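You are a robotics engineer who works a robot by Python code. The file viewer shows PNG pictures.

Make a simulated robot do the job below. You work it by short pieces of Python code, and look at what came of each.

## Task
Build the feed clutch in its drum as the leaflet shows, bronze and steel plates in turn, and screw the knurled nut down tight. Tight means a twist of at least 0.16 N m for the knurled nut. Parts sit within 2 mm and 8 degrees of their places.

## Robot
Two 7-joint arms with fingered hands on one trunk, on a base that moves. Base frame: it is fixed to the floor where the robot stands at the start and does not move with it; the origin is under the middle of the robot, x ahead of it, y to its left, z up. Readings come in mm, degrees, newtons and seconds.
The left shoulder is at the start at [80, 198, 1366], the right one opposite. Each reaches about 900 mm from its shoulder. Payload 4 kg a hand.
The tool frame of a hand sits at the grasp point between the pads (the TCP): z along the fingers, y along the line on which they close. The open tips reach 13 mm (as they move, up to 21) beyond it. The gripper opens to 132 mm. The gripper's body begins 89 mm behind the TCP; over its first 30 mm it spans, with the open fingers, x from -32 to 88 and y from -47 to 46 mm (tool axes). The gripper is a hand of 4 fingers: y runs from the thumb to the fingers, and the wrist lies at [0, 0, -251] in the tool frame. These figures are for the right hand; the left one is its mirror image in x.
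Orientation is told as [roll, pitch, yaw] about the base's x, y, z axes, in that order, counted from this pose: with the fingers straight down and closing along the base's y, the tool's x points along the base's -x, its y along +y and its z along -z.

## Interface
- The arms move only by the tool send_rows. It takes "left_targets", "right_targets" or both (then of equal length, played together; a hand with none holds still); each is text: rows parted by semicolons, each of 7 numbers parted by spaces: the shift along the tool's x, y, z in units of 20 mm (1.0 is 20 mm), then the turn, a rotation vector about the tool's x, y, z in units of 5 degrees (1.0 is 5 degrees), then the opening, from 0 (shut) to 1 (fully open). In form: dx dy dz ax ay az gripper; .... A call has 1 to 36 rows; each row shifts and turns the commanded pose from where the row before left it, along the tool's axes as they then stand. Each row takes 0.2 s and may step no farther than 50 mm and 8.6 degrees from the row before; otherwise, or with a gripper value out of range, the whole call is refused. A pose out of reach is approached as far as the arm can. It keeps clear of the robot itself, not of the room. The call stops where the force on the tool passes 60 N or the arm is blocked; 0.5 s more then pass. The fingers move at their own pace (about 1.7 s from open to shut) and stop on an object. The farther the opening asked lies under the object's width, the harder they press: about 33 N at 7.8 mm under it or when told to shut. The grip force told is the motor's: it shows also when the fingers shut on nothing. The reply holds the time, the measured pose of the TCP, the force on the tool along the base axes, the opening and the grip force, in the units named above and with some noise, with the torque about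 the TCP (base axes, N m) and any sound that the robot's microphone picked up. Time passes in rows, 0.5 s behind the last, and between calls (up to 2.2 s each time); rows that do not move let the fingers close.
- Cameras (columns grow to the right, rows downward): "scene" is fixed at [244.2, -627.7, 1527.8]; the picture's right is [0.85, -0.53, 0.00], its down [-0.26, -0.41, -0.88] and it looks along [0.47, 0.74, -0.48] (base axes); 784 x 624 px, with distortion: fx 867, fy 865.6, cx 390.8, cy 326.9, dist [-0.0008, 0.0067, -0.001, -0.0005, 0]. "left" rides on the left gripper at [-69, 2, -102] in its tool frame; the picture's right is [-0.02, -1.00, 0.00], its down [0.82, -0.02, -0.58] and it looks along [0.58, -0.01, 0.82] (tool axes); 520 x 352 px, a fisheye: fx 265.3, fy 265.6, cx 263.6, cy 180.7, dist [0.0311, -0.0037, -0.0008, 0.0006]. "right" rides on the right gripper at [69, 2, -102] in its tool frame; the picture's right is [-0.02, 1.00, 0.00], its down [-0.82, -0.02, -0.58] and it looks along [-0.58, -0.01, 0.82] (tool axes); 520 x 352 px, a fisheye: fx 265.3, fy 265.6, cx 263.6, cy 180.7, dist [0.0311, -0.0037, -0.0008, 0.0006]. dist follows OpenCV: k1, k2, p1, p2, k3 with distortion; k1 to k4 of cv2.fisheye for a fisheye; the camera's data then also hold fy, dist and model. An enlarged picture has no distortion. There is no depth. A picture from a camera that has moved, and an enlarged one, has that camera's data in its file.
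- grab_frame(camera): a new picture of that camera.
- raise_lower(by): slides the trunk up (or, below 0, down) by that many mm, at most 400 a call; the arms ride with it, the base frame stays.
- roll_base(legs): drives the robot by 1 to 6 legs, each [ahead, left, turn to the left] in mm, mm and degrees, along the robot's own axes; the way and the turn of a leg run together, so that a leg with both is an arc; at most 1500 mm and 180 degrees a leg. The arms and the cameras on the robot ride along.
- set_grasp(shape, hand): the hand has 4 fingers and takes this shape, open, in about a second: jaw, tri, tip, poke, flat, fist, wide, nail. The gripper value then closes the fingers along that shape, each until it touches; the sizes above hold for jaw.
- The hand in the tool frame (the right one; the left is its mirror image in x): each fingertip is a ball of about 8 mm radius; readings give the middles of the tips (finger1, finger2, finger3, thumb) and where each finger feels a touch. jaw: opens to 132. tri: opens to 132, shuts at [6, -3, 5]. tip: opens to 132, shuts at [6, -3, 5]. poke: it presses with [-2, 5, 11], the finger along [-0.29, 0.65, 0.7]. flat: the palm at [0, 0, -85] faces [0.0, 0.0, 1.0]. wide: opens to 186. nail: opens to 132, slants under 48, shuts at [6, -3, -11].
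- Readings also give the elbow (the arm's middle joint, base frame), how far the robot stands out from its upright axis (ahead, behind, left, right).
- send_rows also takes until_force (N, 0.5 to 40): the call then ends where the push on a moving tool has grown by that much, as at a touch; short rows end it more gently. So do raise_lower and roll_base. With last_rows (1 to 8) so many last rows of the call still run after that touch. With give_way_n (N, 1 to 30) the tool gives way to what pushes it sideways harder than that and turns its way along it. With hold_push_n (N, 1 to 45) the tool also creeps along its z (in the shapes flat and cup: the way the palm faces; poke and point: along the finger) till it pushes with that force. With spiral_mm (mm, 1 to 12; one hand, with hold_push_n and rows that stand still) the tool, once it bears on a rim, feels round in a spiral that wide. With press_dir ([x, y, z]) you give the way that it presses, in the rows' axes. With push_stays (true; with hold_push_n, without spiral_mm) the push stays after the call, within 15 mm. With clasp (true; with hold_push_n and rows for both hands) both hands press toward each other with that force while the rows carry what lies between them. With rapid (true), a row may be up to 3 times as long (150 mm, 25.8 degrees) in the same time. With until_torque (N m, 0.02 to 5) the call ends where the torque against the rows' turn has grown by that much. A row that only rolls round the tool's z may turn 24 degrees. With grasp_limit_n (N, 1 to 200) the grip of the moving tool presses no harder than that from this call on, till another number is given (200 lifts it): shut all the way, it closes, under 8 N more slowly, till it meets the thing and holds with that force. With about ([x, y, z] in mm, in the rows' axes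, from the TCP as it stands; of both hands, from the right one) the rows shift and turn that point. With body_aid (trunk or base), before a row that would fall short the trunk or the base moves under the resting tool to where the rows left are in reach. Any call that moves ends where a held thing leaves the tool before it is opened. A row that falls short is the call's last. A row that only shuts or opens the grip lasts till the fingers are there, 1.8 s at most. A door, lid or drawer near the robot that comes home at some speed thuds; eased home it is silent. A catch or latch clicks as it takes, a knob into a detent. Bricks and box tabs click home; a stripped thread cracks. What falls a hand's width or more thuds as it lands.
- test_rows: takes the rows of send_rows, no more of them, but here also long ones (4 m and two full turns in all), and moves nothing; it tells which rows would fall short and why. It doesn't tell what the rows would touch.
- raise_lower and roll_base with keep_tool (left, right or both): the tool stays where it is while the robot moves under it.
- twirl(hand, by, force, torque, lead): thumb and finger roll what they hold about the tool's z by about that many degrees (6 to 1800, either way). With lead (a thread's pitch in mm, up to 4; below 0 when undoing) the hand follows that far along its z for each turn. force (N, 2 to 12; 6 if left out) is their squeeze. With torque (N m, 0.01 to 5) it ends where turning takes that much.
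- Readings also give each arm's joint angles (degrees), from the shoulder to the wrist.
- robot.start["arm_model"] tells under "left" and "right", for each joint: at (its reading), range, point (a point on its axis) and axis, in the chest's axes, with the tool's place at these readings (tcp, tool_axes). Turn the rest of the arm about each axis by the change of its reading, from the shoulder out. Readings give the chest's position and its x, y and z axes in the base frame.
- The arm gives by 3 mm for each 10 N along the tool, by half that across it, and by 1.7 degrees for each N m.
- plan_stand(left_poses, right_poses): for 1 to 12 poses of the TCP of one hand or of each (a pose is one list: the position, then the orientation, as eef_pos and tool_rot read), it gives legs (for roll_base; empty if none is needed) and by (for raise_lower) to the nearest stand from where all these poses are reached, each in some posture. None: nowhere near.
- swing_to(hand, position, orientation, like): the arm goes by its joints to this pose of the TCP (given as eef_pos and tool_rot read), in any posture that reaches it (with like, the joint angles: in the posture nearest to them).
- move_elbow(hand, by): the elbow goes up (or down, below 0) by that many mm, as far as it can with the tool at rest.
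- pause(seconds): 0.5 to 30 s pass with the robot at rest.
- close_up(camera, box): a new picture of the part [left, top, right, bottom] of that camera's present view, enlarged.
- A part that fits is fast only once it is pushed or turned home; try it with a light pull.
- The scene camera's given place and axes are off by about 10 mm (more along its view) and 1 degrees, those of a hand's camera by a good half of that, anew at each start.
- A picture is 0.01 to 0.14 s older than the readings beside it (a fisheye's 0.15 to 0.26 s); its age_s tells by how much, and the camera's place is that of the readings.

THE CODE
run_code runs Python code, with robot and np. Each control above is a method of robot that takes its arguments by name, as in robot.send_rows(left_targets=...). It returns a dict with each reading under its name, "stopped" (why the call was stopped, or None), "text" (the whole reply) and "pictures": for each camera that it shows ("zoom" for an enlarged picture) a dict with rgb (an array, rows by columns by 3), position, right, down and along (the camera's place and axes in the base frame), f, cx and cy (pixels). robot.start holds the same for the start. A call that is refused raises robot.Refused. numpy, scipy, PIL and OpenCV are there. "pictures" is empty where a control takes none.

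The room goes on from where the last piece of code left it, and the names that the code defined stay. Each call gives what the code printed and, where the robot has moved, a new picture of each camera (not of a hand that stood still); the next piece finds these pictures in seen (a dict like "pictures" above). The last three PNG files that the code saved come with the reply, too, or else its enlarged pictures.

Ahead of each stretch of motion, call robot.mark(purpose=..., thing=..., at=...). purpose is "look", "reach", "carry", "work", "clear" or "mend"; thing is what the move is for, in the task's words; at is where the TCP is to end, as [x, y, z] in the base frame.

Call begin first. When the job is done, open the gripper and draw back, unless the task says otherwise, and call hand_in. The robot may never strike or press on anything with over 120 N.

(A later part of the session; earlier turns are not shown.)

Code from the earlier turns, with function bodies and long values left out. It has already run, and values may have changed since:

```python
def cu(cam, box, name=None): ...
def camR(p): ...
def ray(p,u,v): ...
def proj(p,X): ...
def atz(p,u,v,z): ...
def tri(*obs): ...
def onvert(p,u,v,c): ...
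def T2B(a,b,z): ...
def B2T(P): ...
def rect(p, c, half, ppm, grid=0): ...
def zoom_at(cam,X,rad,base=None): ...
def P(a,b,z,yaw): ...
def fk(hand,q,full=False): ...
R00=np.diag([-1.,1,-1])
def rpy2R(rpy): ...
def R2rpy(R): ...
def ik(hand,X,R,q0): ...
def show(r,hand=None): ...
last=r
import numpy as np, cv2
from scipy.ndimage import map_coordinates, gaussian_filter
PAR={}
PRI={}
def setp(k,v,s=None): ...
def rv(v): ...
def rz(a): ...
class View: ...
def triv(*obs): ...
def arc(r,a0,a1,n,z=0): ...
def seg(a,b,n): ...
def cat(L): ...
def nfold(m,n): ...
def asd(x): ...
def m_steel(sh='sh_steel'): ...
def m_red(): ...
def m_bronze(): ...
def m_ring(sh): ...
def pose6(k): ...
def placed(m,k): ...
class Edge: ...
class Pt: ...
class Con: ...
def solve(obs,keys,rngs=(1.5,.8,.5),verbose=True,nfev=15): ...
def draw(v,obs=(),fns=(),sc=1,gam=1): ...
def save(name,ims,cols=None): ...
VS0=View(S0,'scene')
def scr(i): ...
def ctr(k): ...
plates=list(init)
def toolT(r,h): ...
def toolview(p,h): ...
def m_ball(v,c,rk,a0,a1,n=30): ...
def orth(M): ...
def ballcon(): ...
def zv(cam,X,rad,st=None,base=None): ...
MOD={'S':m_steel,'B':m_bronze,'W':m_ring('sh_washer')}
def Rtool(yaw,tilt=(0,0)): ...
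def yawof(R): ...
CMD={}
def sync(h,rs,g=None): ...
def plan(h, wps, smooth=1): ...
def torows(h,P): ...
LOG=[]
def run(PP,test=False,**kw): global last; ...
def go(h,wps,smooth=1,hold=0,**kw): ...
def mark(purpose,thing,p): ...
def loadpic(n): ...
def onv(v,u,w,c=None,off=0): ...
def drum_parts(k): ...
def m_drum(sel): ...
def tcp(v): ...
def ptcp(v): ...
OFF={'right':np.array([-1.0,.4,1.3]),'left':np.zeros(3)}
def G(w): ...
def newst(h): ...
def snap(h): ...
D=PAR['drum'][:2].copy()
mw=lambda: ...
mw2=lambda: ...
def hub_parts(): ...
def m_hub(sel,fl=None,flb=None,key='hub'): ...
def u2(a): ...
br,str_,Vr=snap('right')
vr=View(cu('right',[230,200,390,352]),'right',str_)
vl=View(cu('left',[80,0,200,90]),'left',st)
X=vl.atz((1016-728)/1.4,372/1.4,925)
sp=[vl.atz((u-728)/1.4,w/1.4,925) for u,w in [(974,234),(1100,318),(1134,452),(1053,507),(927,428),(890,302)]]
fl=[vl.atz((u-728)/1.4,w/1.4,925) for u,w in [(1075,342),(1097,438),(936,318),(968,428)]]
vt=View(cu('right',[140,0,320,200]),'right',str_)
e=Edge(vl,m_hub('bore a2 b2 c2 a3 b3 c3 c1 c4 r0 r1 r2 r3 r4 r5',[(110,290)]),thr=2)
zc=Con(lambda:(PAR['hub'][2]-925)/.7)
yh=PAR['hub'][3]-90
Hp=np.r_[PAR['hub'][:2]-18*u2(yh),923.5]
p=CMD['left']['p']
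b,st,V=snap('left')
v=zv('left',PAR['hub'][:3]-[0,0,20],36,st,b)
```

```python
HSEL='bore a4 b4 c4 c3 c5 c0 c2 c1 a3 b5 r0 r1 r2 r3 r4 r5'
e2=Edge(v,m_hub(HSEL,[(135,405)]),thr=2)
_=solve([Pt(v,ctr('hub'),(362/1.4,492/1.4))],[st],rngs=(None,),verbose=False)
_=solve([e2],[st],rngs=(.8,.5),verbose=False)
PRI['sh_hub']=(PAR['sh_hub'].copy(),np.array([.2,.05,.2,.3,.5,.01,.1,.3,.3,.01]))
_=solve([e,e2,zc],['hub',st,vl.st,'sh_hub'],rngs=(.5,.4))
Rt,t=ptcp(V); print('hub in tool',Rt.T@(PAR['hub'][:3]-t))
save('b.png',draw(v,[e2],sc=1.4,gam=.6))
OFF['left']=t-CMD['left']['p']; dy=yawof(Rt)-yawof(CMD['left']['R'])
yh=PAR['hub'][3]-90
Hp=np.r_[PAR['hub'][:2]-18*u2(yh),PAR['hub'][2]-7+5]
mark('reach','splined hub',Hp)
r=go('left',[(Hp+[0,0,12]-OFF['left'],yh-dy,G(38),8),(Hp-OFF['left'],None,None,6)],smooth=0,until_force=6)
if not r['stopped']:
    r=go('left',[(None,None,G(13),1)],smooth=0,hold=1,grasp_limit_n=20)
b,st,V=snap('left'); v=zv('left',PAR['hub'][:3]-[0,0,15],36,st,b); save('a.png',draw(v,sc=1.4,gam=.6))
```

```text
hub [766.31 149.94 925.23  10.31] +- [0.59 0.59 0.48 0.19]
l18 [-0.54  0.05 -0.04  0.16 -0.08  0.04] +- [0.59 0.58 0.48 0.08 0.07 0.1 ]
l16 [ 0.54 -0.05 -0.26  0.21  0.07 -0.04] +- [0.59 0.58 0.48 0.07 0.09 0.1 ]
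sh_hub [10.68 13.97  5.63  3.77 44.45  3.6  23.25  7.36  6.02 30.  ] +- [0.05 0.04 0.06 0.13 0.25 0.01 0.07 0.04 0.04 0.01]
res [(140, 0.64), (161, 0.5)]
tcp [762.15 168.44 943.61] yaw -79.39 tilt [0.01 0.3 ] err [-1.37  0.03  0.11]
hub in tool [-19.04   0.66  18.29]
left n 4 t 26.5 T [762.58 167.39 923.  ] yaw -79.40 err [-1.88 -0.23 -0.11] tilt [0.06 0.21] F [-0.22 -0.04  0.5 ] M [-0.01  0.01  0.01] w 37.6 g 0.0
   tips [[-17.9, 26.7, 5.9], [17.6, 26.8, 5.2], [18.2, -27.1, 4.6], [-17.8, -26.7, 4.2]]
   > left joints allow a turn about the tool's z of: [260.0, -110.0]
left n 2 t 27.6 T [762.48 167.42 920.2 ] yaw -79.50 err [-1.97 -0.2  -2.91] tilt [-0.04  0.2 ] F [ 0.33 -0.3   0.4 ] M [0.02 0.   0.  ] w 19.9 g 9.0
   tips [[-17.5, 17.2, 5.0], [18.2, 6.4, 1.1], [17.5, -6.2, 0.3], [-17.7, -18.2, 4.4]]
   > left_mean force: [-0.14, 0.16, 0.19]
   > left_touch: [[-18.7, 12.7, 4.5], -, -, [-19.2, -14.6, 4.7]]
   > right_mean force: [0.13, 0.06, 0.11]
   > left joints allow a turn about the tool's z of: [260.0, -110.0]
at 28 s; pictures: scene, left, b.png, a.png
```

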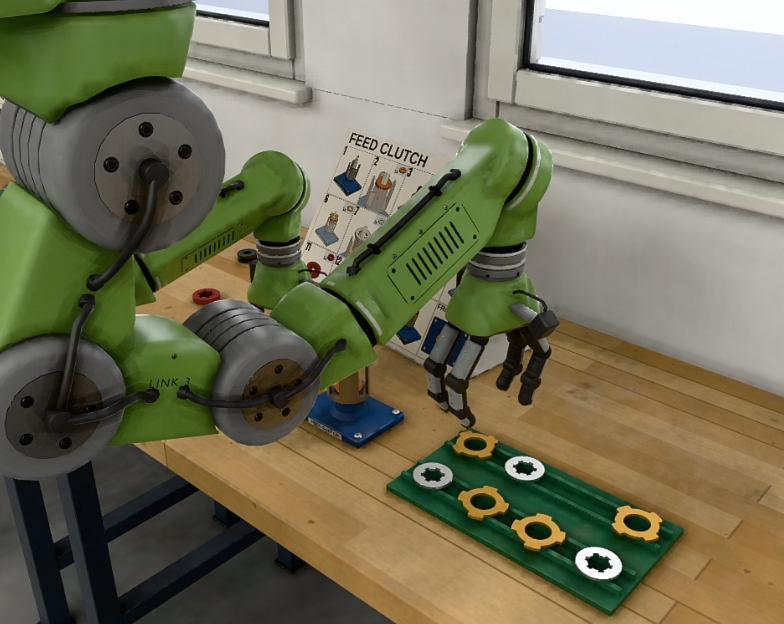

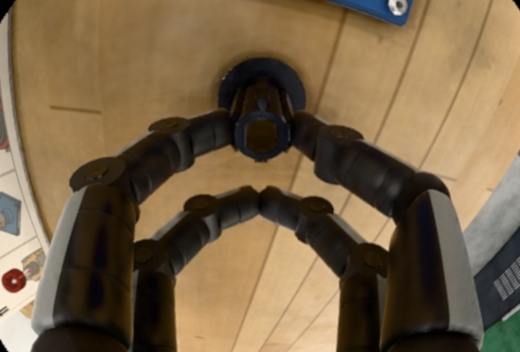

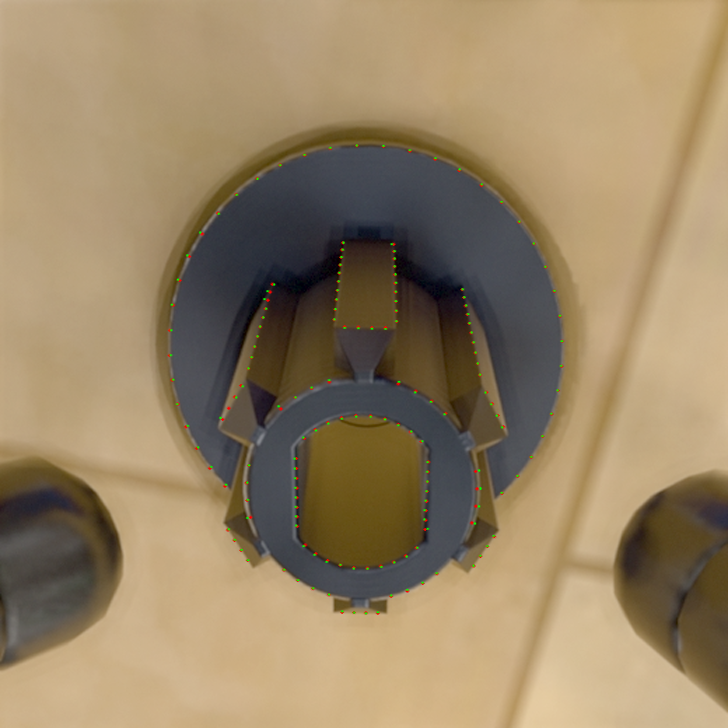

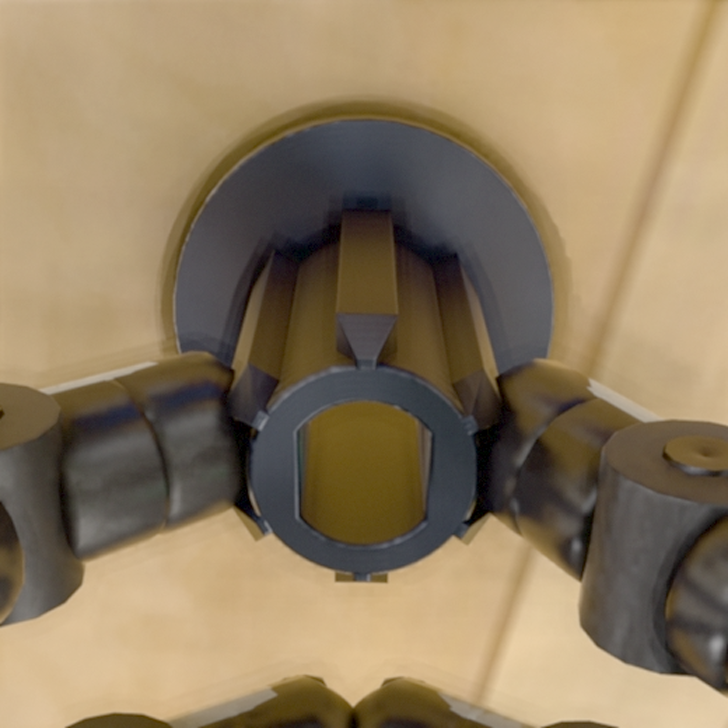

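```python
print(last['text'])
print([ (r['t'],r['chest position']) for r in LOG[-5:]])
HSEL2='bore a4 b4 c4 c1 a3 b5 r1 r4 r0 r3'
e3=Edge(v,m_hub(HSEL2,[(185,375)]),thr=2)
_=solve([Pt(v,ctr('hub'),(363/1.4,470/1.4))],[st],rngs=(None,),verbose=False)
_=solve([e3],[st],rngs=(.8,.5,.4))
Rt,t=ptcp(V); print('hub in tool',Rt.T@(PAR['hub'][:3]-t))
save('b.png',draw(v,[e3],sc=1.4,gam=.6))
```

```text
t: 27.6
left_eef_pos: [686.8, 371.1, 920.2]
left_tool_rot: [0.0, 0.2, -63.5]
left_contact_force: [0.4, -0.2, 0.4]
left_mean force: [-0.14, 0.16, 0.19]
left_moment: [0.02, 0.01, 0.0]
left_gripper_width: 19.9
left_grasp_force: 9.0
left_shape: jaw
left_fingertips: [[-17.5, 17.2, 5.0], [18.2, 6.4, 1.1], [17.5, -6.2, 0.3], [-17.7, -18.2, 4.4]]
left_touch: [[-18.7, 12.7, 4.5], -, -, [-19.2, -14.6, 4.7]]
left_joint angles: [-9.4, -10.4, 55.5, 62.8, 52.2, -137.9, 72.6]
left_elbow: [384.4, 337.6, 1114.9]
right_eef_pos: [746.9, -11.0, 1035.5]
right_tool_rot: [0.0, 0.1, 91.0]
right_contact_force: [-0.5, -0.3, -0.3]
right_mean force: [0.13, 0.06, 0.11]
right_moment: [-0.01, -0.01, -0.03]
right_gripper_width: 61.3
right_grasp_force: 0.1
right_shape: tip
right_fingertips: [[18.0, 37.8, 4.9], [-18.3, 39.2, 5.4], [-19.0, -38.1, 4.9], [19.2, -39.1, 5.6]]
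right_joint angles: [8.5, -29.2, 89.8, 57.6, 74.8, -164.5, -99.2]
right_elbow: [461.9, -43.9, 1174.5]
left joints allow a turn about the tool's z of: [260.0, -110.0]
trunk travel left (down, up): [-779.0, 61.0]
robot x, y, heading: [249.6, 113.5, 15.5]
stands out: [554.0, 275.0, 275.0, 346.0]
chest position: [251.5, 113.8, 1374.0]
chest axes: [[0.9632, 0.2687, -0.002], [-0.2687, 0.9632, 0.0003], [0.002, 0.0003, 1.0]]
[(19.7, [251.7, 114.0, 1370.2]), (23.5, [250.9, 112.6, 1369.4]), (25.3, [251.3, 113.8, 1374.0]), (26.5, [251.4, 113.7, 1374.0]), (27.6, [251.5, 113.8, 1374.0])]
l19 [-1.45  1.41  0.29  0.11  0.06  0.02] +- [0.15 0.18 0.16 0.08 0.07 0.09]
res [(126, 0.3)]
tcp [763.52 167.86 922.33] yaw -79.38 tilt [-0.07  0.36] err [-0.93  0.24 -0.78]
hub in tool [-18.11  -0.57  -3.01]
at 28 s; pictures: b.png
```

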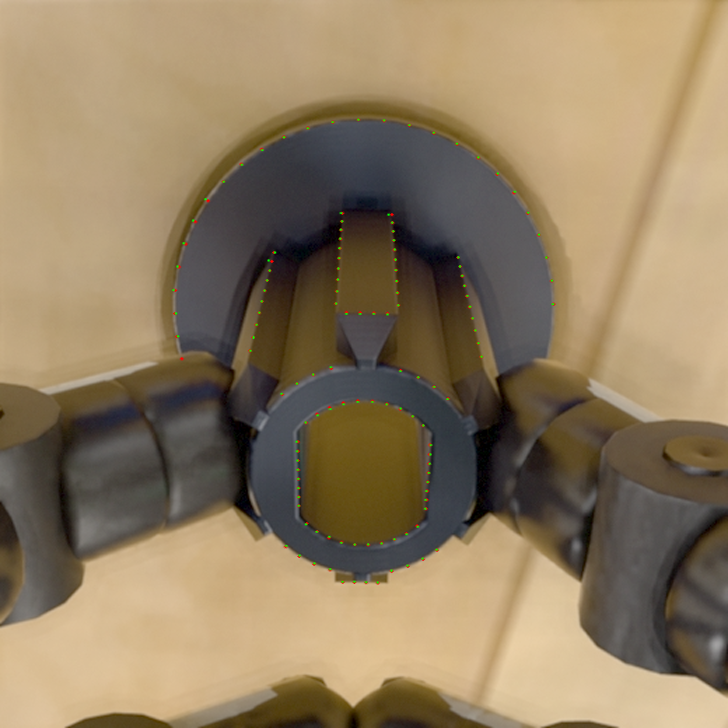

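```python
def inhand(V,k):
    Rt,t=tcp(V); Ro,to=pose6(k); return Rt.T@Ro,Rt.T@(to-t)
def tool_for(ih,Ro,to):
    Rt=Ro@ih[0].T; return Rt,np.array(to,float)-Rt@ih[1]
ih=inhand(V,'hub'); OFF['left']=np.array([-1.1,0,-.3])
Rg,tg=tool_for(ih,rz(-.2),np.r_[D,1004.4+44.5+7]); yg=yawof(Rg); print(tg,yg)
p=CMD['left']['p']
mark('carry','splined hub',tg)
w=[(p+[0,0,10],None,None,10),(p+[0,-8,85],yg+7,None,28),(tg+[3,45,4],yg+1,None,30),(tg+[0,0,0]-OFF['left'],yg,None,16)]
r=go('left',w,hold=1)
b,st,V=snap('left'); v=zv('left',tg-[0,18,15],40,st,b); vf=zv('left',np.r_[D,910],70,st,b)
br,str_,Vr=snap('right'); vr=zv('right',np.r_[D,1010],70,str_,br)
save('a.png',[draw(v,gam=.6),draw(vf,fns=[scr([0,1,2,3]),m_drum({0:'top',1:'top',2:'top',3:'top'})]),draw(vr,gam=.7)])
```

```text
[ 753.23   48.3  1053.01] -89.89101413314617
left n 12 t 30.4 T [ 752.74   47.45 1053.8 ] yaw -89.90 err [-1.59 -0.84  0.49] tilt [-0.2 -0. ] F [-0.1   0.03 -1.2 ] M [ 0.02  0.   -0.04] w 19.5 g 19.6
   tips [[-18.2, 15.3, 4.2], [18.5, 5.5, 0.1], [18.4, -5.5, -0.4], [-18.3, -17.6, 3.9]]
   > left_touch: [[-19.4, 12.2, 4.4], -, -, [-18.8, -13.0, 4.8]]
   > left joints allow a turn about the tool's z of: [270.0, -90.0]
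at 30 s; pictures: scene, left, a.png
```

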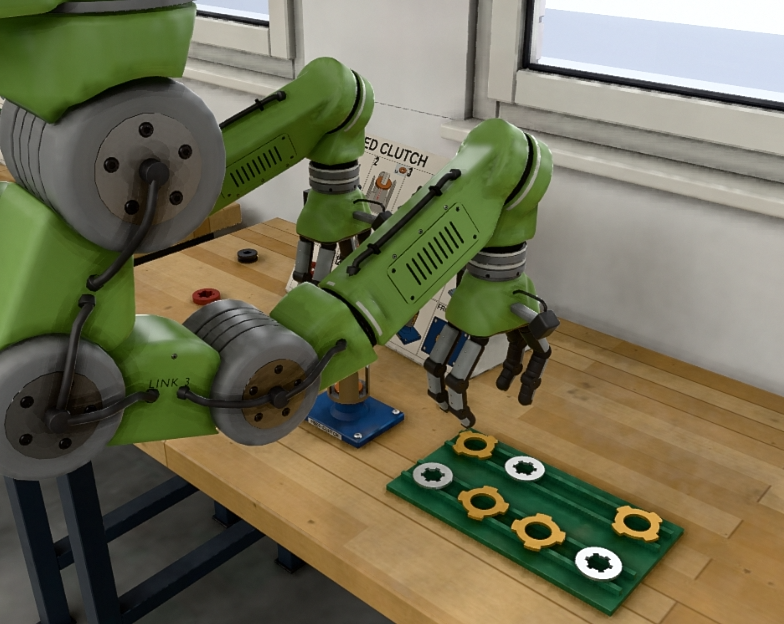

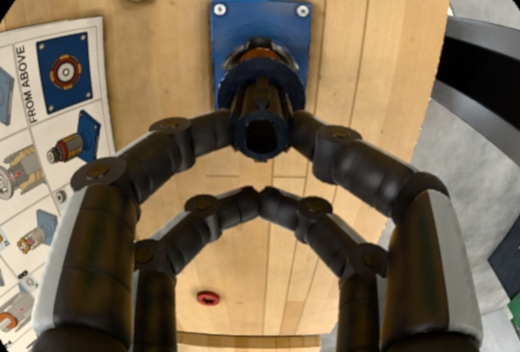

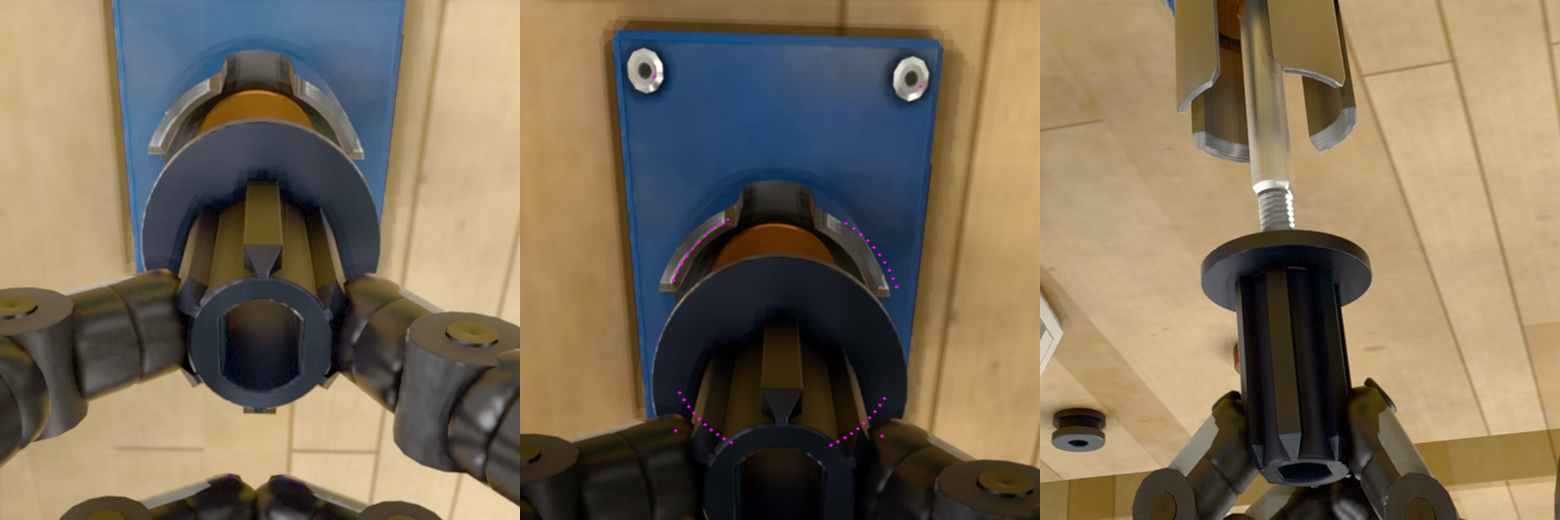

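```python
vr2=View(cu('right',[235,205,335,305]),'right',str_)
def find_screws(v,idx,rad=2.2):
    # dark socket in the middle of a bright screw head: fit its rim
    return Edge(v,lambda:cat([(arc(PAR['sh_sock'][0],0,360,12)[0]+scr([i])()[0],arc(1,0,360,12)[1]) for i in idx]),thr=2.5)
setp('sh_sock',[1.6],.3)
Pl=Pt(vf,scr([2,1]),[(125,70),(391,78)],1.5)
_=solve([Pl],[st],rngs=(None,),verbose=False)
El=[Edge(v,m_drum({2:'top c1',3:'top c0'}),thr=2.5),find_screws(vf,[1,2])]
_=solve([Pl]+El,[st,'sh_sock'],rngs=(.8,.5,.4)); ptcp(V)
Er=[Edge(vr2,m_drum({2:'top e1 e0 c1',3:'top e0 c0 floor'}),thr=2.5),find_screws(vr2,[0,1,2]),Edge(vr,m_drum({2:'top c1 e1',3:'top c0 e0',1:'top'}),thr=2.5)]
_=solve(Er,[str_],rngs=(1.2,.8,.5)); ptcp(Vr)
Rt,t=tcp(V); Ro=Rt@ih[0]; setp('hub',np.r_[Rt@ih[1]+t,yawof(Ro@R00),0,0])
e3=Edge(v,m_hub(HSEL2,[(180,360)]),thr=1.5)
e4=Edge(vr,m_hub('a4 b4 c4 r1 r0 r2',[(170,350)],[(190,330)]),thr=1.5)
_=solve([e3],['hub'],rngs=(1,.6,.4))
_=solve([e3,e4],['hub'],rngs=(.8,.5,.4))
Ro,to=pose6('hub'); print('bottom',Ro@[0,0,-44.5]+to-np.r_[D,1004.4],'top',to[:2]-D)
save('a.png',[draw(v,El+[e3],gam=.6,sc=1.4),draw(vf,El,sc=1.4)]); save('b.png',[draw(vr,Er+[e4],gam=.6,sc=1.4),draw(vr2,Er,sc=1.4)])
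```

```text
l20 [-1.99  0.61  0.2   0.16  0.13 -0.07] +- [0.29 0.27 0.52 0.07 0.07 0.08]
sh_sock [1.67] +- [0.08]
res [(4, 0.57), (27, 0.51), (24, 0.29)]
tcp [ 752.     46.91 1052.51] yaw -89.89 tilt [-0.28  0.25] err [-2.34 -1.39 -0.8 ]
r21 [-0.45 -0.73  0.44 -0.08  0.19 -0.13] +- [0.44 0.44 0.41 0.07 0.06 0.07]
res [(70, 0.48), (35, 0.61), (49, 0.42)]
tcp [ 713.57 -216.11 1035.51] yaw 74.89 tilt [-0.12  0.01] err [-1.43 -1.11  0.51]
hub [ 751.66   28.9  1055.28   -0.44   -0.39    0.28] +- [0.05 0.12 0.24 0.3  0.17 0.12]
res [(125, 0.4)]
hub [ 751.65   28.76 1055.58   -0.44   -0.21    0.26] +- [0.05 0.06 0.07 0.27 0.13 0.11]
res [(125, 0.36), (81, 0.3)]
bottom [-1.25 -1.58  6.68] top [-1.05 -1.42]
at 30 s; pictures: a.png, b.png
```

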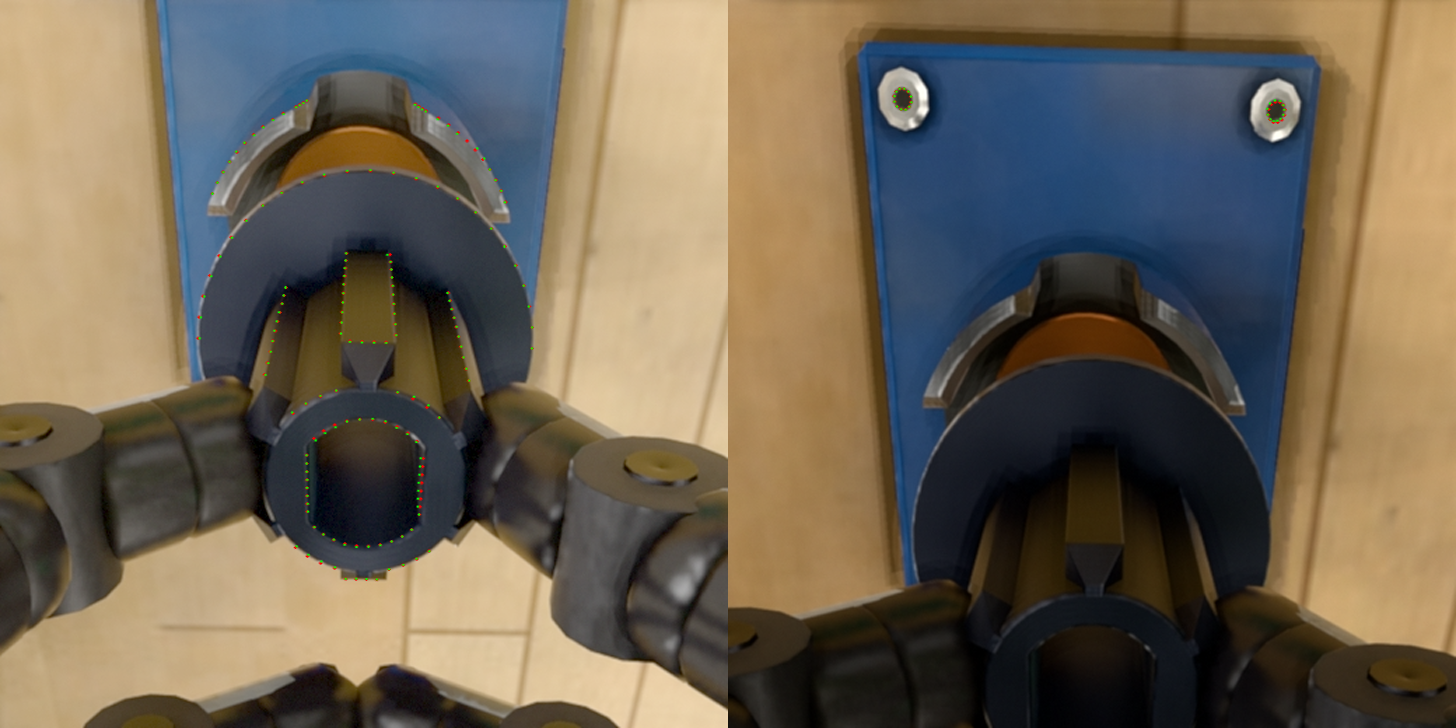

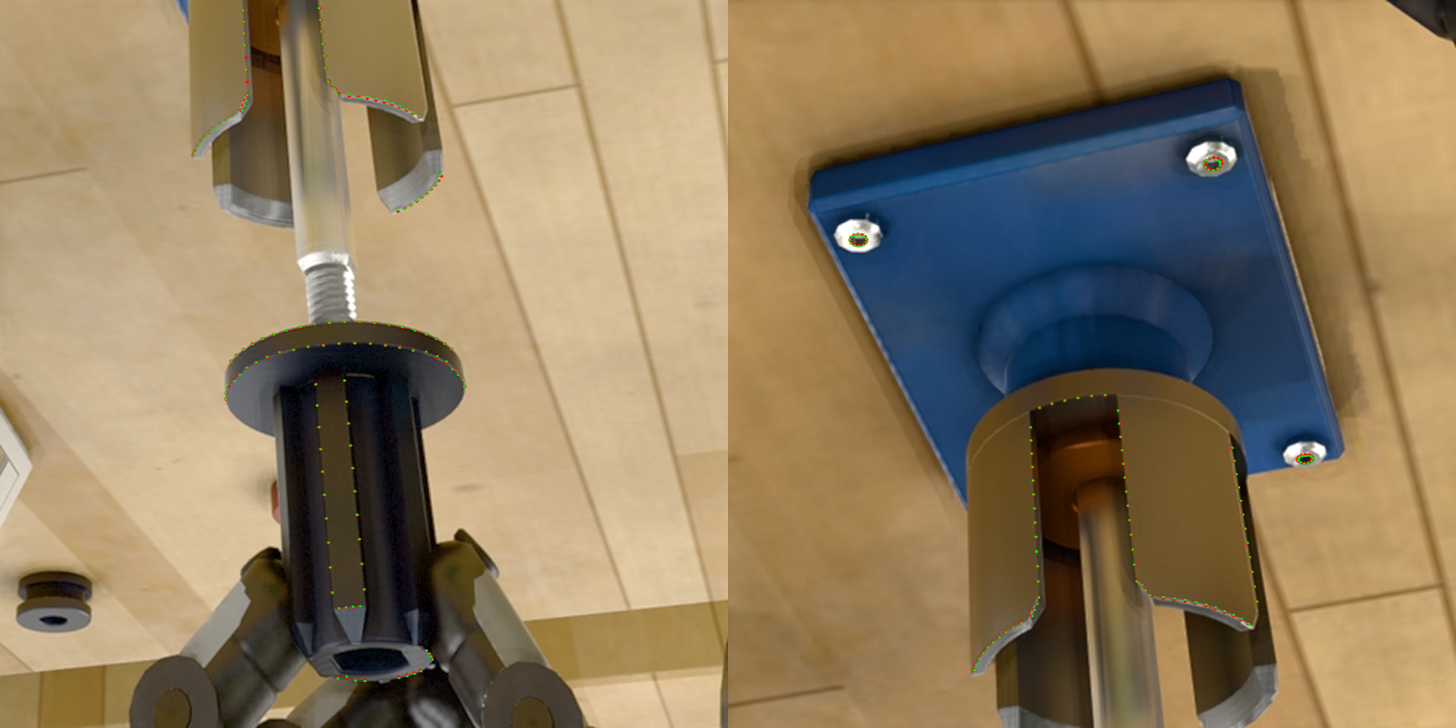

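```python
p=CMD['left']['p']+[1.2,1.5,0]
mark('carry','splined hub',p-[0,0,81])
r=go('left',[(p-[0,0,3],yawof(CMD['left']['R'])+.2,None,3),(p-[0,0,76],None,None,5),(p-[0,0,83],None,None,1.5)],smooth=0,until_force=4)
b,st,V=snap('left'); v=zv('left',np.r_[D,960],45,st,b)
br,str_,Vr=snap('right'); vr=zv('right',np.r_[D,950],55,str_,br)
save('a.png',[draw(v,gam=.6,sc=1.4),draw(vr,gam=.7,sc=1.4)])
```

```text
left n 22 t 35.6 T [753.18  48.99 971.4 ] yaw -89.90 err [-2.35 -0.81  1.09] tilt [-0.2 -0. ] F [0.33 0.43 0.  ] M [ 0.03 -0.01 -0.02] w 19.5 g 20.4
   tips [[-18.2, 15.3, 4.2], [18.5, 5.5, 0.1], [18.4, -5.5, -0.4], [-18.3, -17.6, 3.9]]
STOPPED: stopped in row 22 (left hand): the force on the tool changed by as much as was asked; the commanded pose now lies on the row's line, as far along as the tool got
   > left_touch: [[-17.2, 11.6, 3.6], -, -, [-17.9, -12.3, 4.2]]
   > left joints allow a turn about the tool's z of: [270.0, -100.0]
   > stopped in row 22 (left hand): the force on the tool changed by as much as was asked; the commanded pose now lies on the row's line, as far along as the tool got
at 36 s; pictures: scene, left, a.png
```

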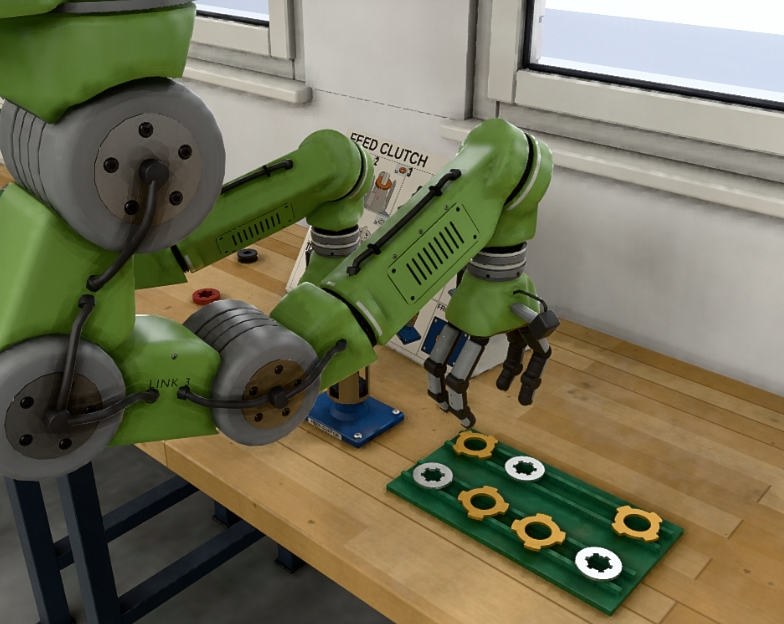

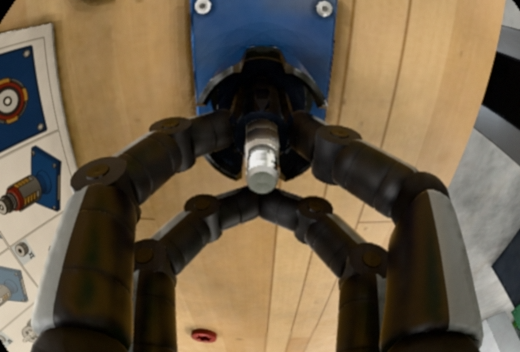

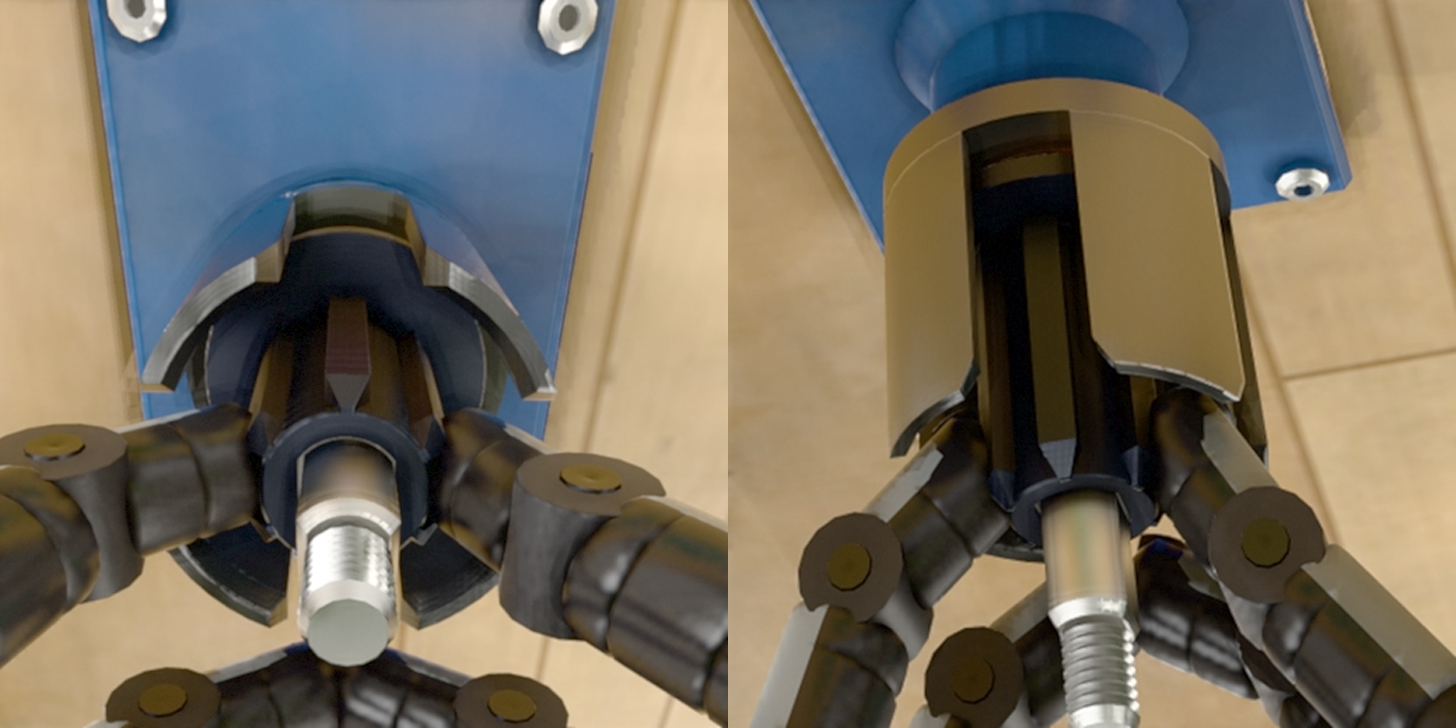

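```python
CMD['left']['p'][2]+=1.0
Vred=View(loadpic('013_zoom'),'scene'); Vspr=View(loadpic('015_zoom'),'scene'); Vnut=View(loadpic('016_zoom'),'scene')
ZT=880.4
for n,vv,top,bot,L,R_ in [('red',Vred,(370,284),(378,458),(156,305),(585,268)),('spring',Vspr,(380,258),(388,431),(225,275),(537,250)),('nut',Vnut,(392,266),(392,469),(215,270),(570,265))]:
    # iterate: radius from the width, centre from the front foot
    c=vv.atz(*top,890)
    for _ in range(6):
        rad=(onv(vv,*R_,c=c)[0]-onv(vv,*L,c=c)[0])/2
        f=vv.atz(*bot,ZT); o,d=vv.ray(*bot); dh=d[:2]/np.linalg.norm(d[:2]); c=np.r_[f[:2]+rad*dh,ZT]
        zt_=onv(vv,*top,c=c)[1]; c=vv.atz(*top,zt_)
    print(n,c,'R',rad,'height',c[2]-ZT)
vlr=View(cu('left',[175,310,235,352]),'left',st)
vsr=zv('scene',[845,460,888],40); vss=zv('scene',[1000,535,888],40)
save('a.png',[draw(vlr),draw(vsr),draw(vss)])
for k,uv in {'leafL':(286,290),'leafR':(459,385)}.items(): print(k,VS0.atz(*uv,ZT))
```

```text
red [850.44 463.78 890.52] R 23.43728346423464 height 10.124939438649108
spring [1009.06  543.83  895.24] R 18.9323599244745 height 14.841875773171523
nut [870.01 -52.67 891.62] R 15.8036101399524 height 11.221789115067395
leafL [966.71 390.89 880.4 ]
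leafR [917.81 -28.56 880.4 ]
at 36 s; pictures: none, as the robot has not moved
```

```python
setp('sh_red',[23.2,11.5,14.4,6.3]); setp('red',[850.44,463.78,890.52,0]); setp('spr',[1009.06,543.83,895.24,0]); setp('nut',[870.01,-52.67,891.62,0])
best=None
for a in range(-30,30,3):
    PAR['red'][3]=a; e=Edge(Vred,placed(m_red,'red'),sig=2,thr=1.2); e.search(.5); sc=len(e.idx)
    if best is None or sc>best[0]: best=(sc,a)
print(best); PAR['red'][3]=best[1]
Ered=Edge(Vred,placed(m_red,'red'),sig=2,thr=1.2)
_=solve([Ered,Con(lambda:(PAR['red'][2]-890.5)/.01)],['red','sh_red'],rngs=(1,.6,.4))
save('a.png',[draw(Vred,[Ered],gam=.7),Vred.rect(PAR['red'][:3],28,11,5)])
```

```text
(132, 6)
red [850.3  463.75 890.5    5.91] +- [0.05 0.06 0.01 0.27]
sh_red [23.29 11.3  14.33  6.05] +- [0.05 0.09 0.1  0.12]
res [(132, 0.8)]
at 36 s; pictures: a.png
```

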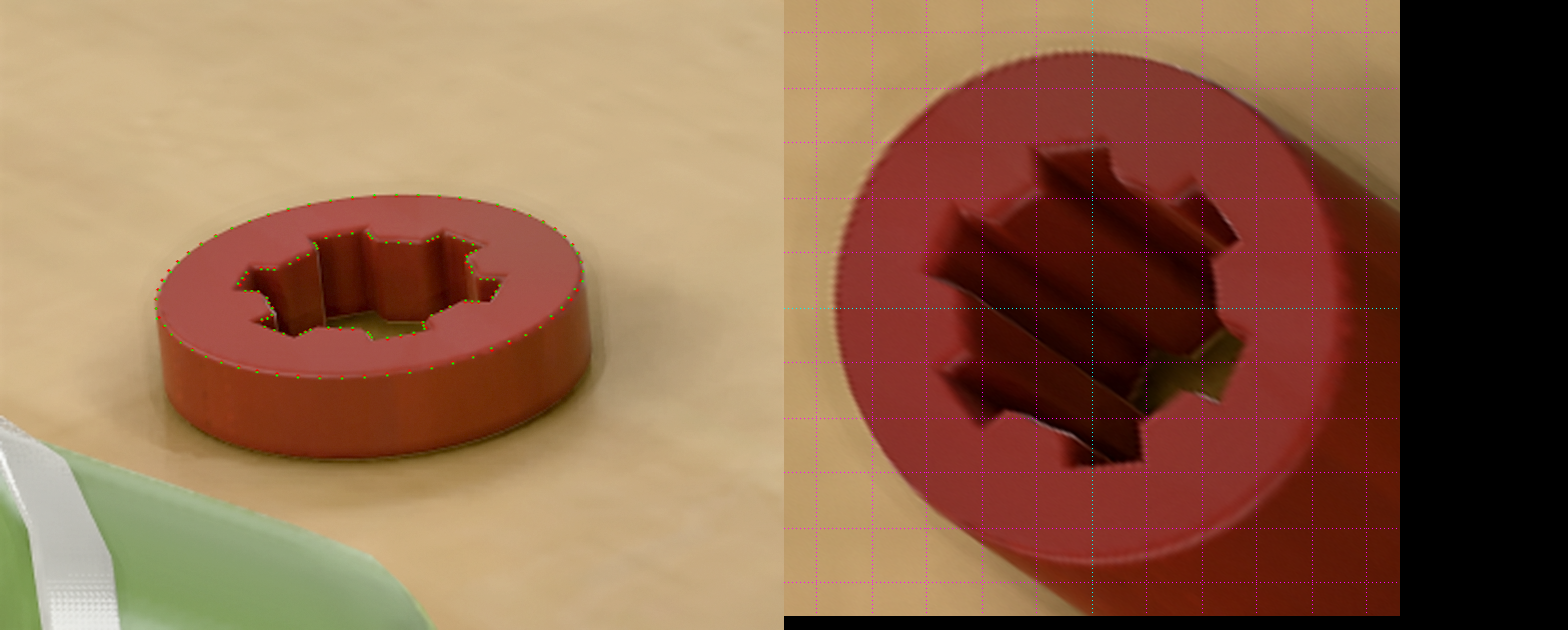

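```python
p=CMD['left']['p']
mark('clear','splined hub',p+[0,0,62])
r=go('left',[(None,None,G(30),1)],smooth=0)
OFF['right']=np.array([-1.6,0,1.0])
def grasp_yaw(k):
    th=PAR[k][3]
    return 90+th-18*np.sign(th)
k='B2'; gy=grasp_yaw(k); Gp=np.r_[PAR[k][:2],903.8]
PL=plan('left',[(p+[0,0,20],None,None,14),(p+[0,0,60],None,G(40),22),([790,230,1025],-80,G(56),45),([846,445,965],-69,None,45),([851,464,940],-68.8,None,14)])
PR=plan('right',[(Gp+[0,0,40]-OFF['right'],gy,G(56),16),(Gp+[0,0,14]-OFF['right'],gy,None,9)])
PR=[(CMD['right']['p'],CMD['right']['R'],CMD['right']['g'])]*(len(PL)-len(PR))+PR
run({'left':PL,'right':PR},test=True)
mark('reach','bronze plate',Gp+[0,0,14])
r=run({'left':PL+[PL[-1]],'right':PR})
b,st,V=snap('right'); v=zv('right',PAR[k][:3],45,st,b)
vd=View(cu('right',[200,270,330,352]),'right',st)
save('a.png',[draw(v,fns=[placed(m_bronze,k)],sc=1.4),draw(vd,sc=1.4)])
```

```text
left n 1 t 37.1 T [753.24  48.46 971.1 ] yaw -89.90 err [-2.3  -1.34 -0.21] tilt [-0.2 -0. ] F [-1.33  0.07  0.  ] M [-0.01 -0.01  0.  ] w 29.8 g 0.0
   tips [[-17.7, 21.6, 5.0], [18.6, 20.1, 3.3], [18.1, -20.8, 3.9], [-18.1, -22.8, 5.1]]
   > left_mean force: [-0.19, -0.05, 0.26]
   > right_mean force: [-0.08, 0.07, 0.14]
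   > left joints allow a turn about the tool's z of: [270.0, -100.0]
19 rows: every row is in reach
left fingertips at the last pose, as now bent (base frame): [[718.0, 679.0, 935.0], [694.0, 706.0, 936.0], [662.0, 682.0, 936.0], [682.0, 652.0, 935.0]]
right fingertips at the last pose, as now bent (base frame): [[713.0, -44.0, 913.0], [703.0, -10.0, 913.0], [778.0, 10.0, 913.0], [788.0, -25.0, 913.0]]
left n 20 t 42.0 T [850.41 462.82 937.9 ] yaw -69.10 err [-0.59 -1.18 -2.1 ] tilt [-0.11  0.28] F [ 0.52 -1.09 -0.2 ] M [-0.   -0.05 -0.01] w 56.0 g 0.1
   tips [[-17.6, 36.4, 4.8], [17.2, 34.8, 5.7], [17.9, -36.1, 4.7], [-18.4, -36.0, 4.7]]
right n 20 t 42.0 T [ 711.43 -223.24  916.9 ] yaw 89.00 err [-0.95 -1.82  0.1 ] tilt [ 0.09 -0.3 ] F [ 0.3 -0.4  0.7] M [-0.01 -0.02  0.01] w 57.1 g 0.0
   tips [[18.3, 36.2, 4.3], [-18.0, 37.1, 4.6], [-18.1, -37.5, 5.5], [18.8, -37.0, 5.5]]
   > left joints allow a turn about the tool's z of: [220.0, -140.0]
   > right joints allow a turn about the tool's z of: [320.0, -50.0]
at 42 s; pictures: scene, right, left, a.png
```

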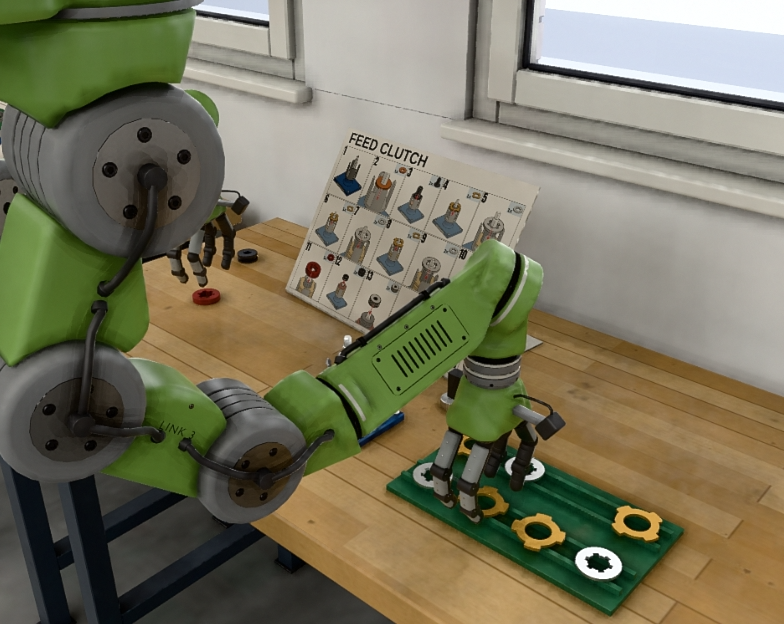

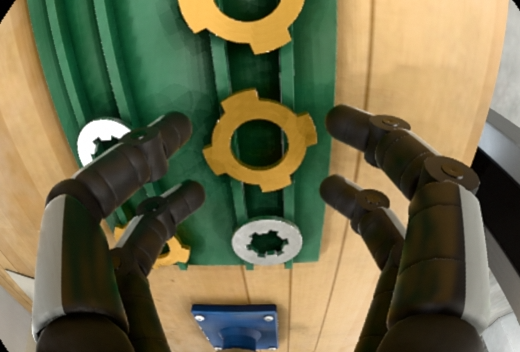

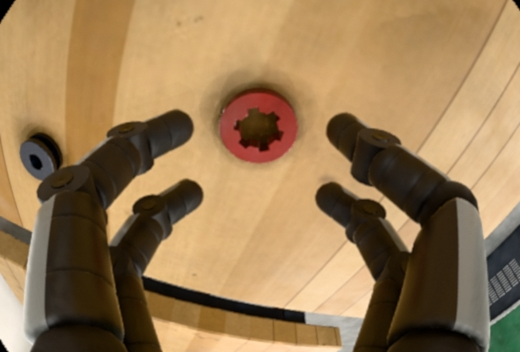

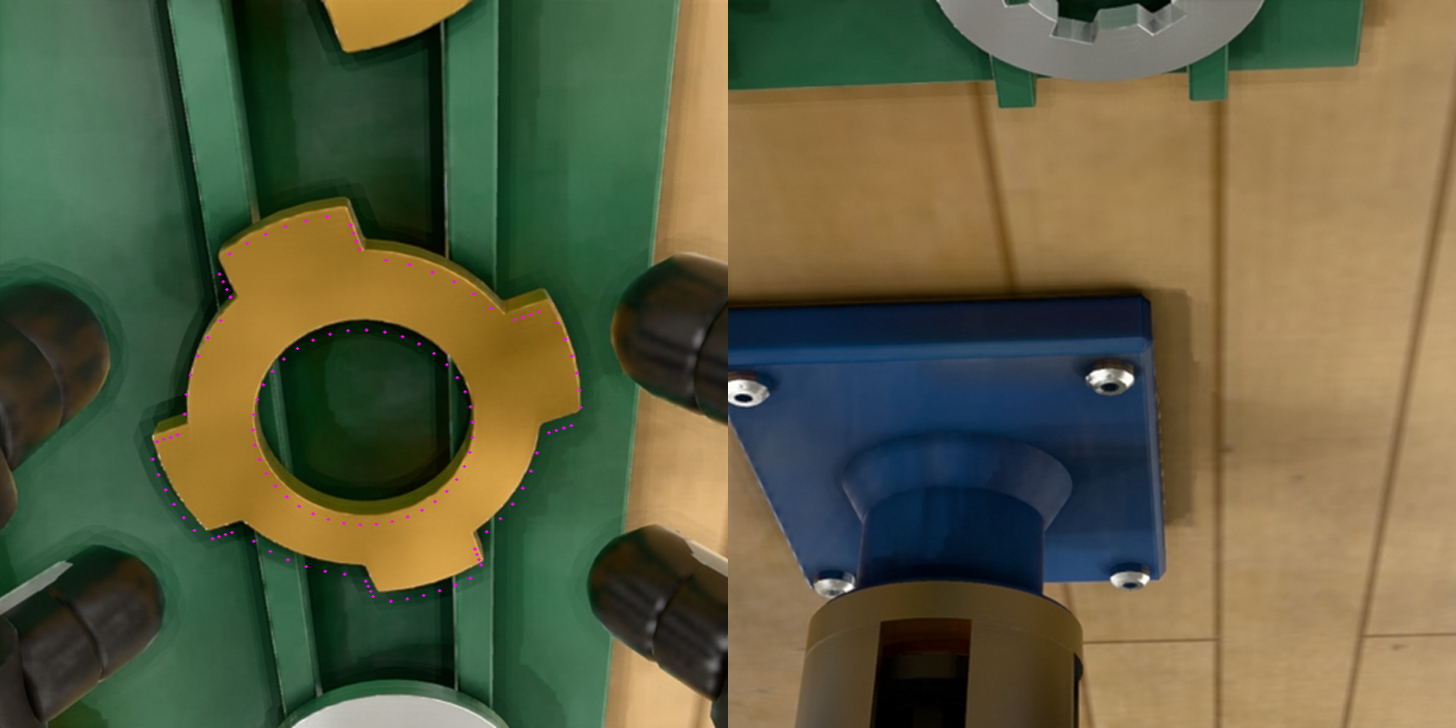

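```python
def score(E):
    s=0
    for e in E:
        X,T=e.fn(); v=e.v; uv=v.proj(X); t=v.proj(X+.05*T)-uv; t/=np.linalg.norm(t,axis=1)[:,None]+1e-12; n=np.stack([-t[:,1],t[:,0]],1); G_=v.g()
        h=max(1.,.25*v.ppm(X.mean(0)))
        a=np.stack([map_coordinates(G_[...,c],(uv+h*n).T[::-1],order=1)-map_coordinates(G_[...,c],(uv-h*n).T[::-1],order=1) for c in range(3)],-1)
        s+=np.sqrt(np.minimum(np.sqrt((a**2).mean(-1)),40)).sum()
    return s
import itertools
def coarse(E,key,grid):
    p0=PAR[key].copy(); best=(-1,None)
    for d in itertools.product(*grid.values()):
        PAR[key]=p0.copy(); PAR[key][list(grid)]+=d; s=score(E)
        if s>best[0]: best=(s,PAR[key].copy())
    PAR[key]=best[1]
g3=np.arange(-3.2,3.3,.4)
def fit_hover(V,v,k,m):
    e=Edge(v,placed(m,k),thr=2.5); coarse([e],V.st,{0:g3,1:g3})
    _=solve([e],[V.st],rngs=(.7,.5,.35),verbose=False); r_=e.res()
    print('edges',len(r_),'median px',np.median(abs(r_))*e.sig)
    Rt,t=ptcp(V); print('part in tool',Rt.T@(PAR[k][:3]-t)); OFF[V.cam]=t-CMD[V.cam]['p']
    return e,yawof(Rt)-yawof(CMD[V.cam]['R'])
e,dy=fit_hover(V,v,k,m_bronze); save('b.png',draw(v,[e]))
assert np.median(abs(e.res()))*e.sig<.5
mark('reach','bronze plate',Gp)
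r=go('right',[(Gp+[0,0,6]-OFF['right'],gy-dy,None,8),(Gp-OFF['right'],None,None,6)],smooth=0,until_force=6)
if not r['stopped']:
    r=go('right',[(None,None,0,1)],smooth=0,grasp_limit_n=8)
b,st,V=snap('right'); v=zv('right',PAR[k][:3],45,st,b); save('a.png',draw(v,sc=1.4))
```

```text
edges 117 median px 0.2640872386713768
tcp [ 710.48 -220.85  918.03] yaw 88.88 tilt [-0.02 -0.13] err [-1.9   0.58  1.23]
part in tool [ 0.53 -0.31 17.94]
right n 3 t 43.0 T [ 710.77 -222.64  905.2 ] yaw 89.00 err [-1.9  -0.63  2.63] tilt [ 0.09 -0.3 ] F [-0.01  0.32  0.3 ] M [0.03 0.01 0.  ] w 57.1 g 0.1
   tips [[18.3, 36.2, 4.3], [-18.0, 37.1, 4.6], [-18.1, -37.5, 5.5], [18.8, -37.0, 5.5]]
   > right joints allow a turn about the tool's z of: [320.0, -40.0]
right n 1 t 44.5 T [ 710.75 -222.32  905.5 ] yaw 89.10 err [-1.91 -0.32  2.93] tilt [ 0.2 -0.3] F [0.22 0.04 0.2 ] M [-0.01  0.    0.14] w 36.0 g 8.3
   tips [[17.9, 29.0, 5.1], [-17.5, 23.1, 6.1], [-17.2, -30.4, 5.1], [19.7, -24.7, 5.7]]
   > left_mean force: [-0.07, 0.02, 0.0]
   > right_mean force: [0.17, 0.08, 0.26]
   > right_touch: [[15.8, 24.4, 5.4], [-16.8, 18.3, 8.4], [-15.7, -24.9, 4.9], [17.6, -19.2, 7.4]]
   > right joints allow a turn about the tool's z of: [320.0, -40.0]
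at 45 s; pictures: scene, right, b.png, a.png
```

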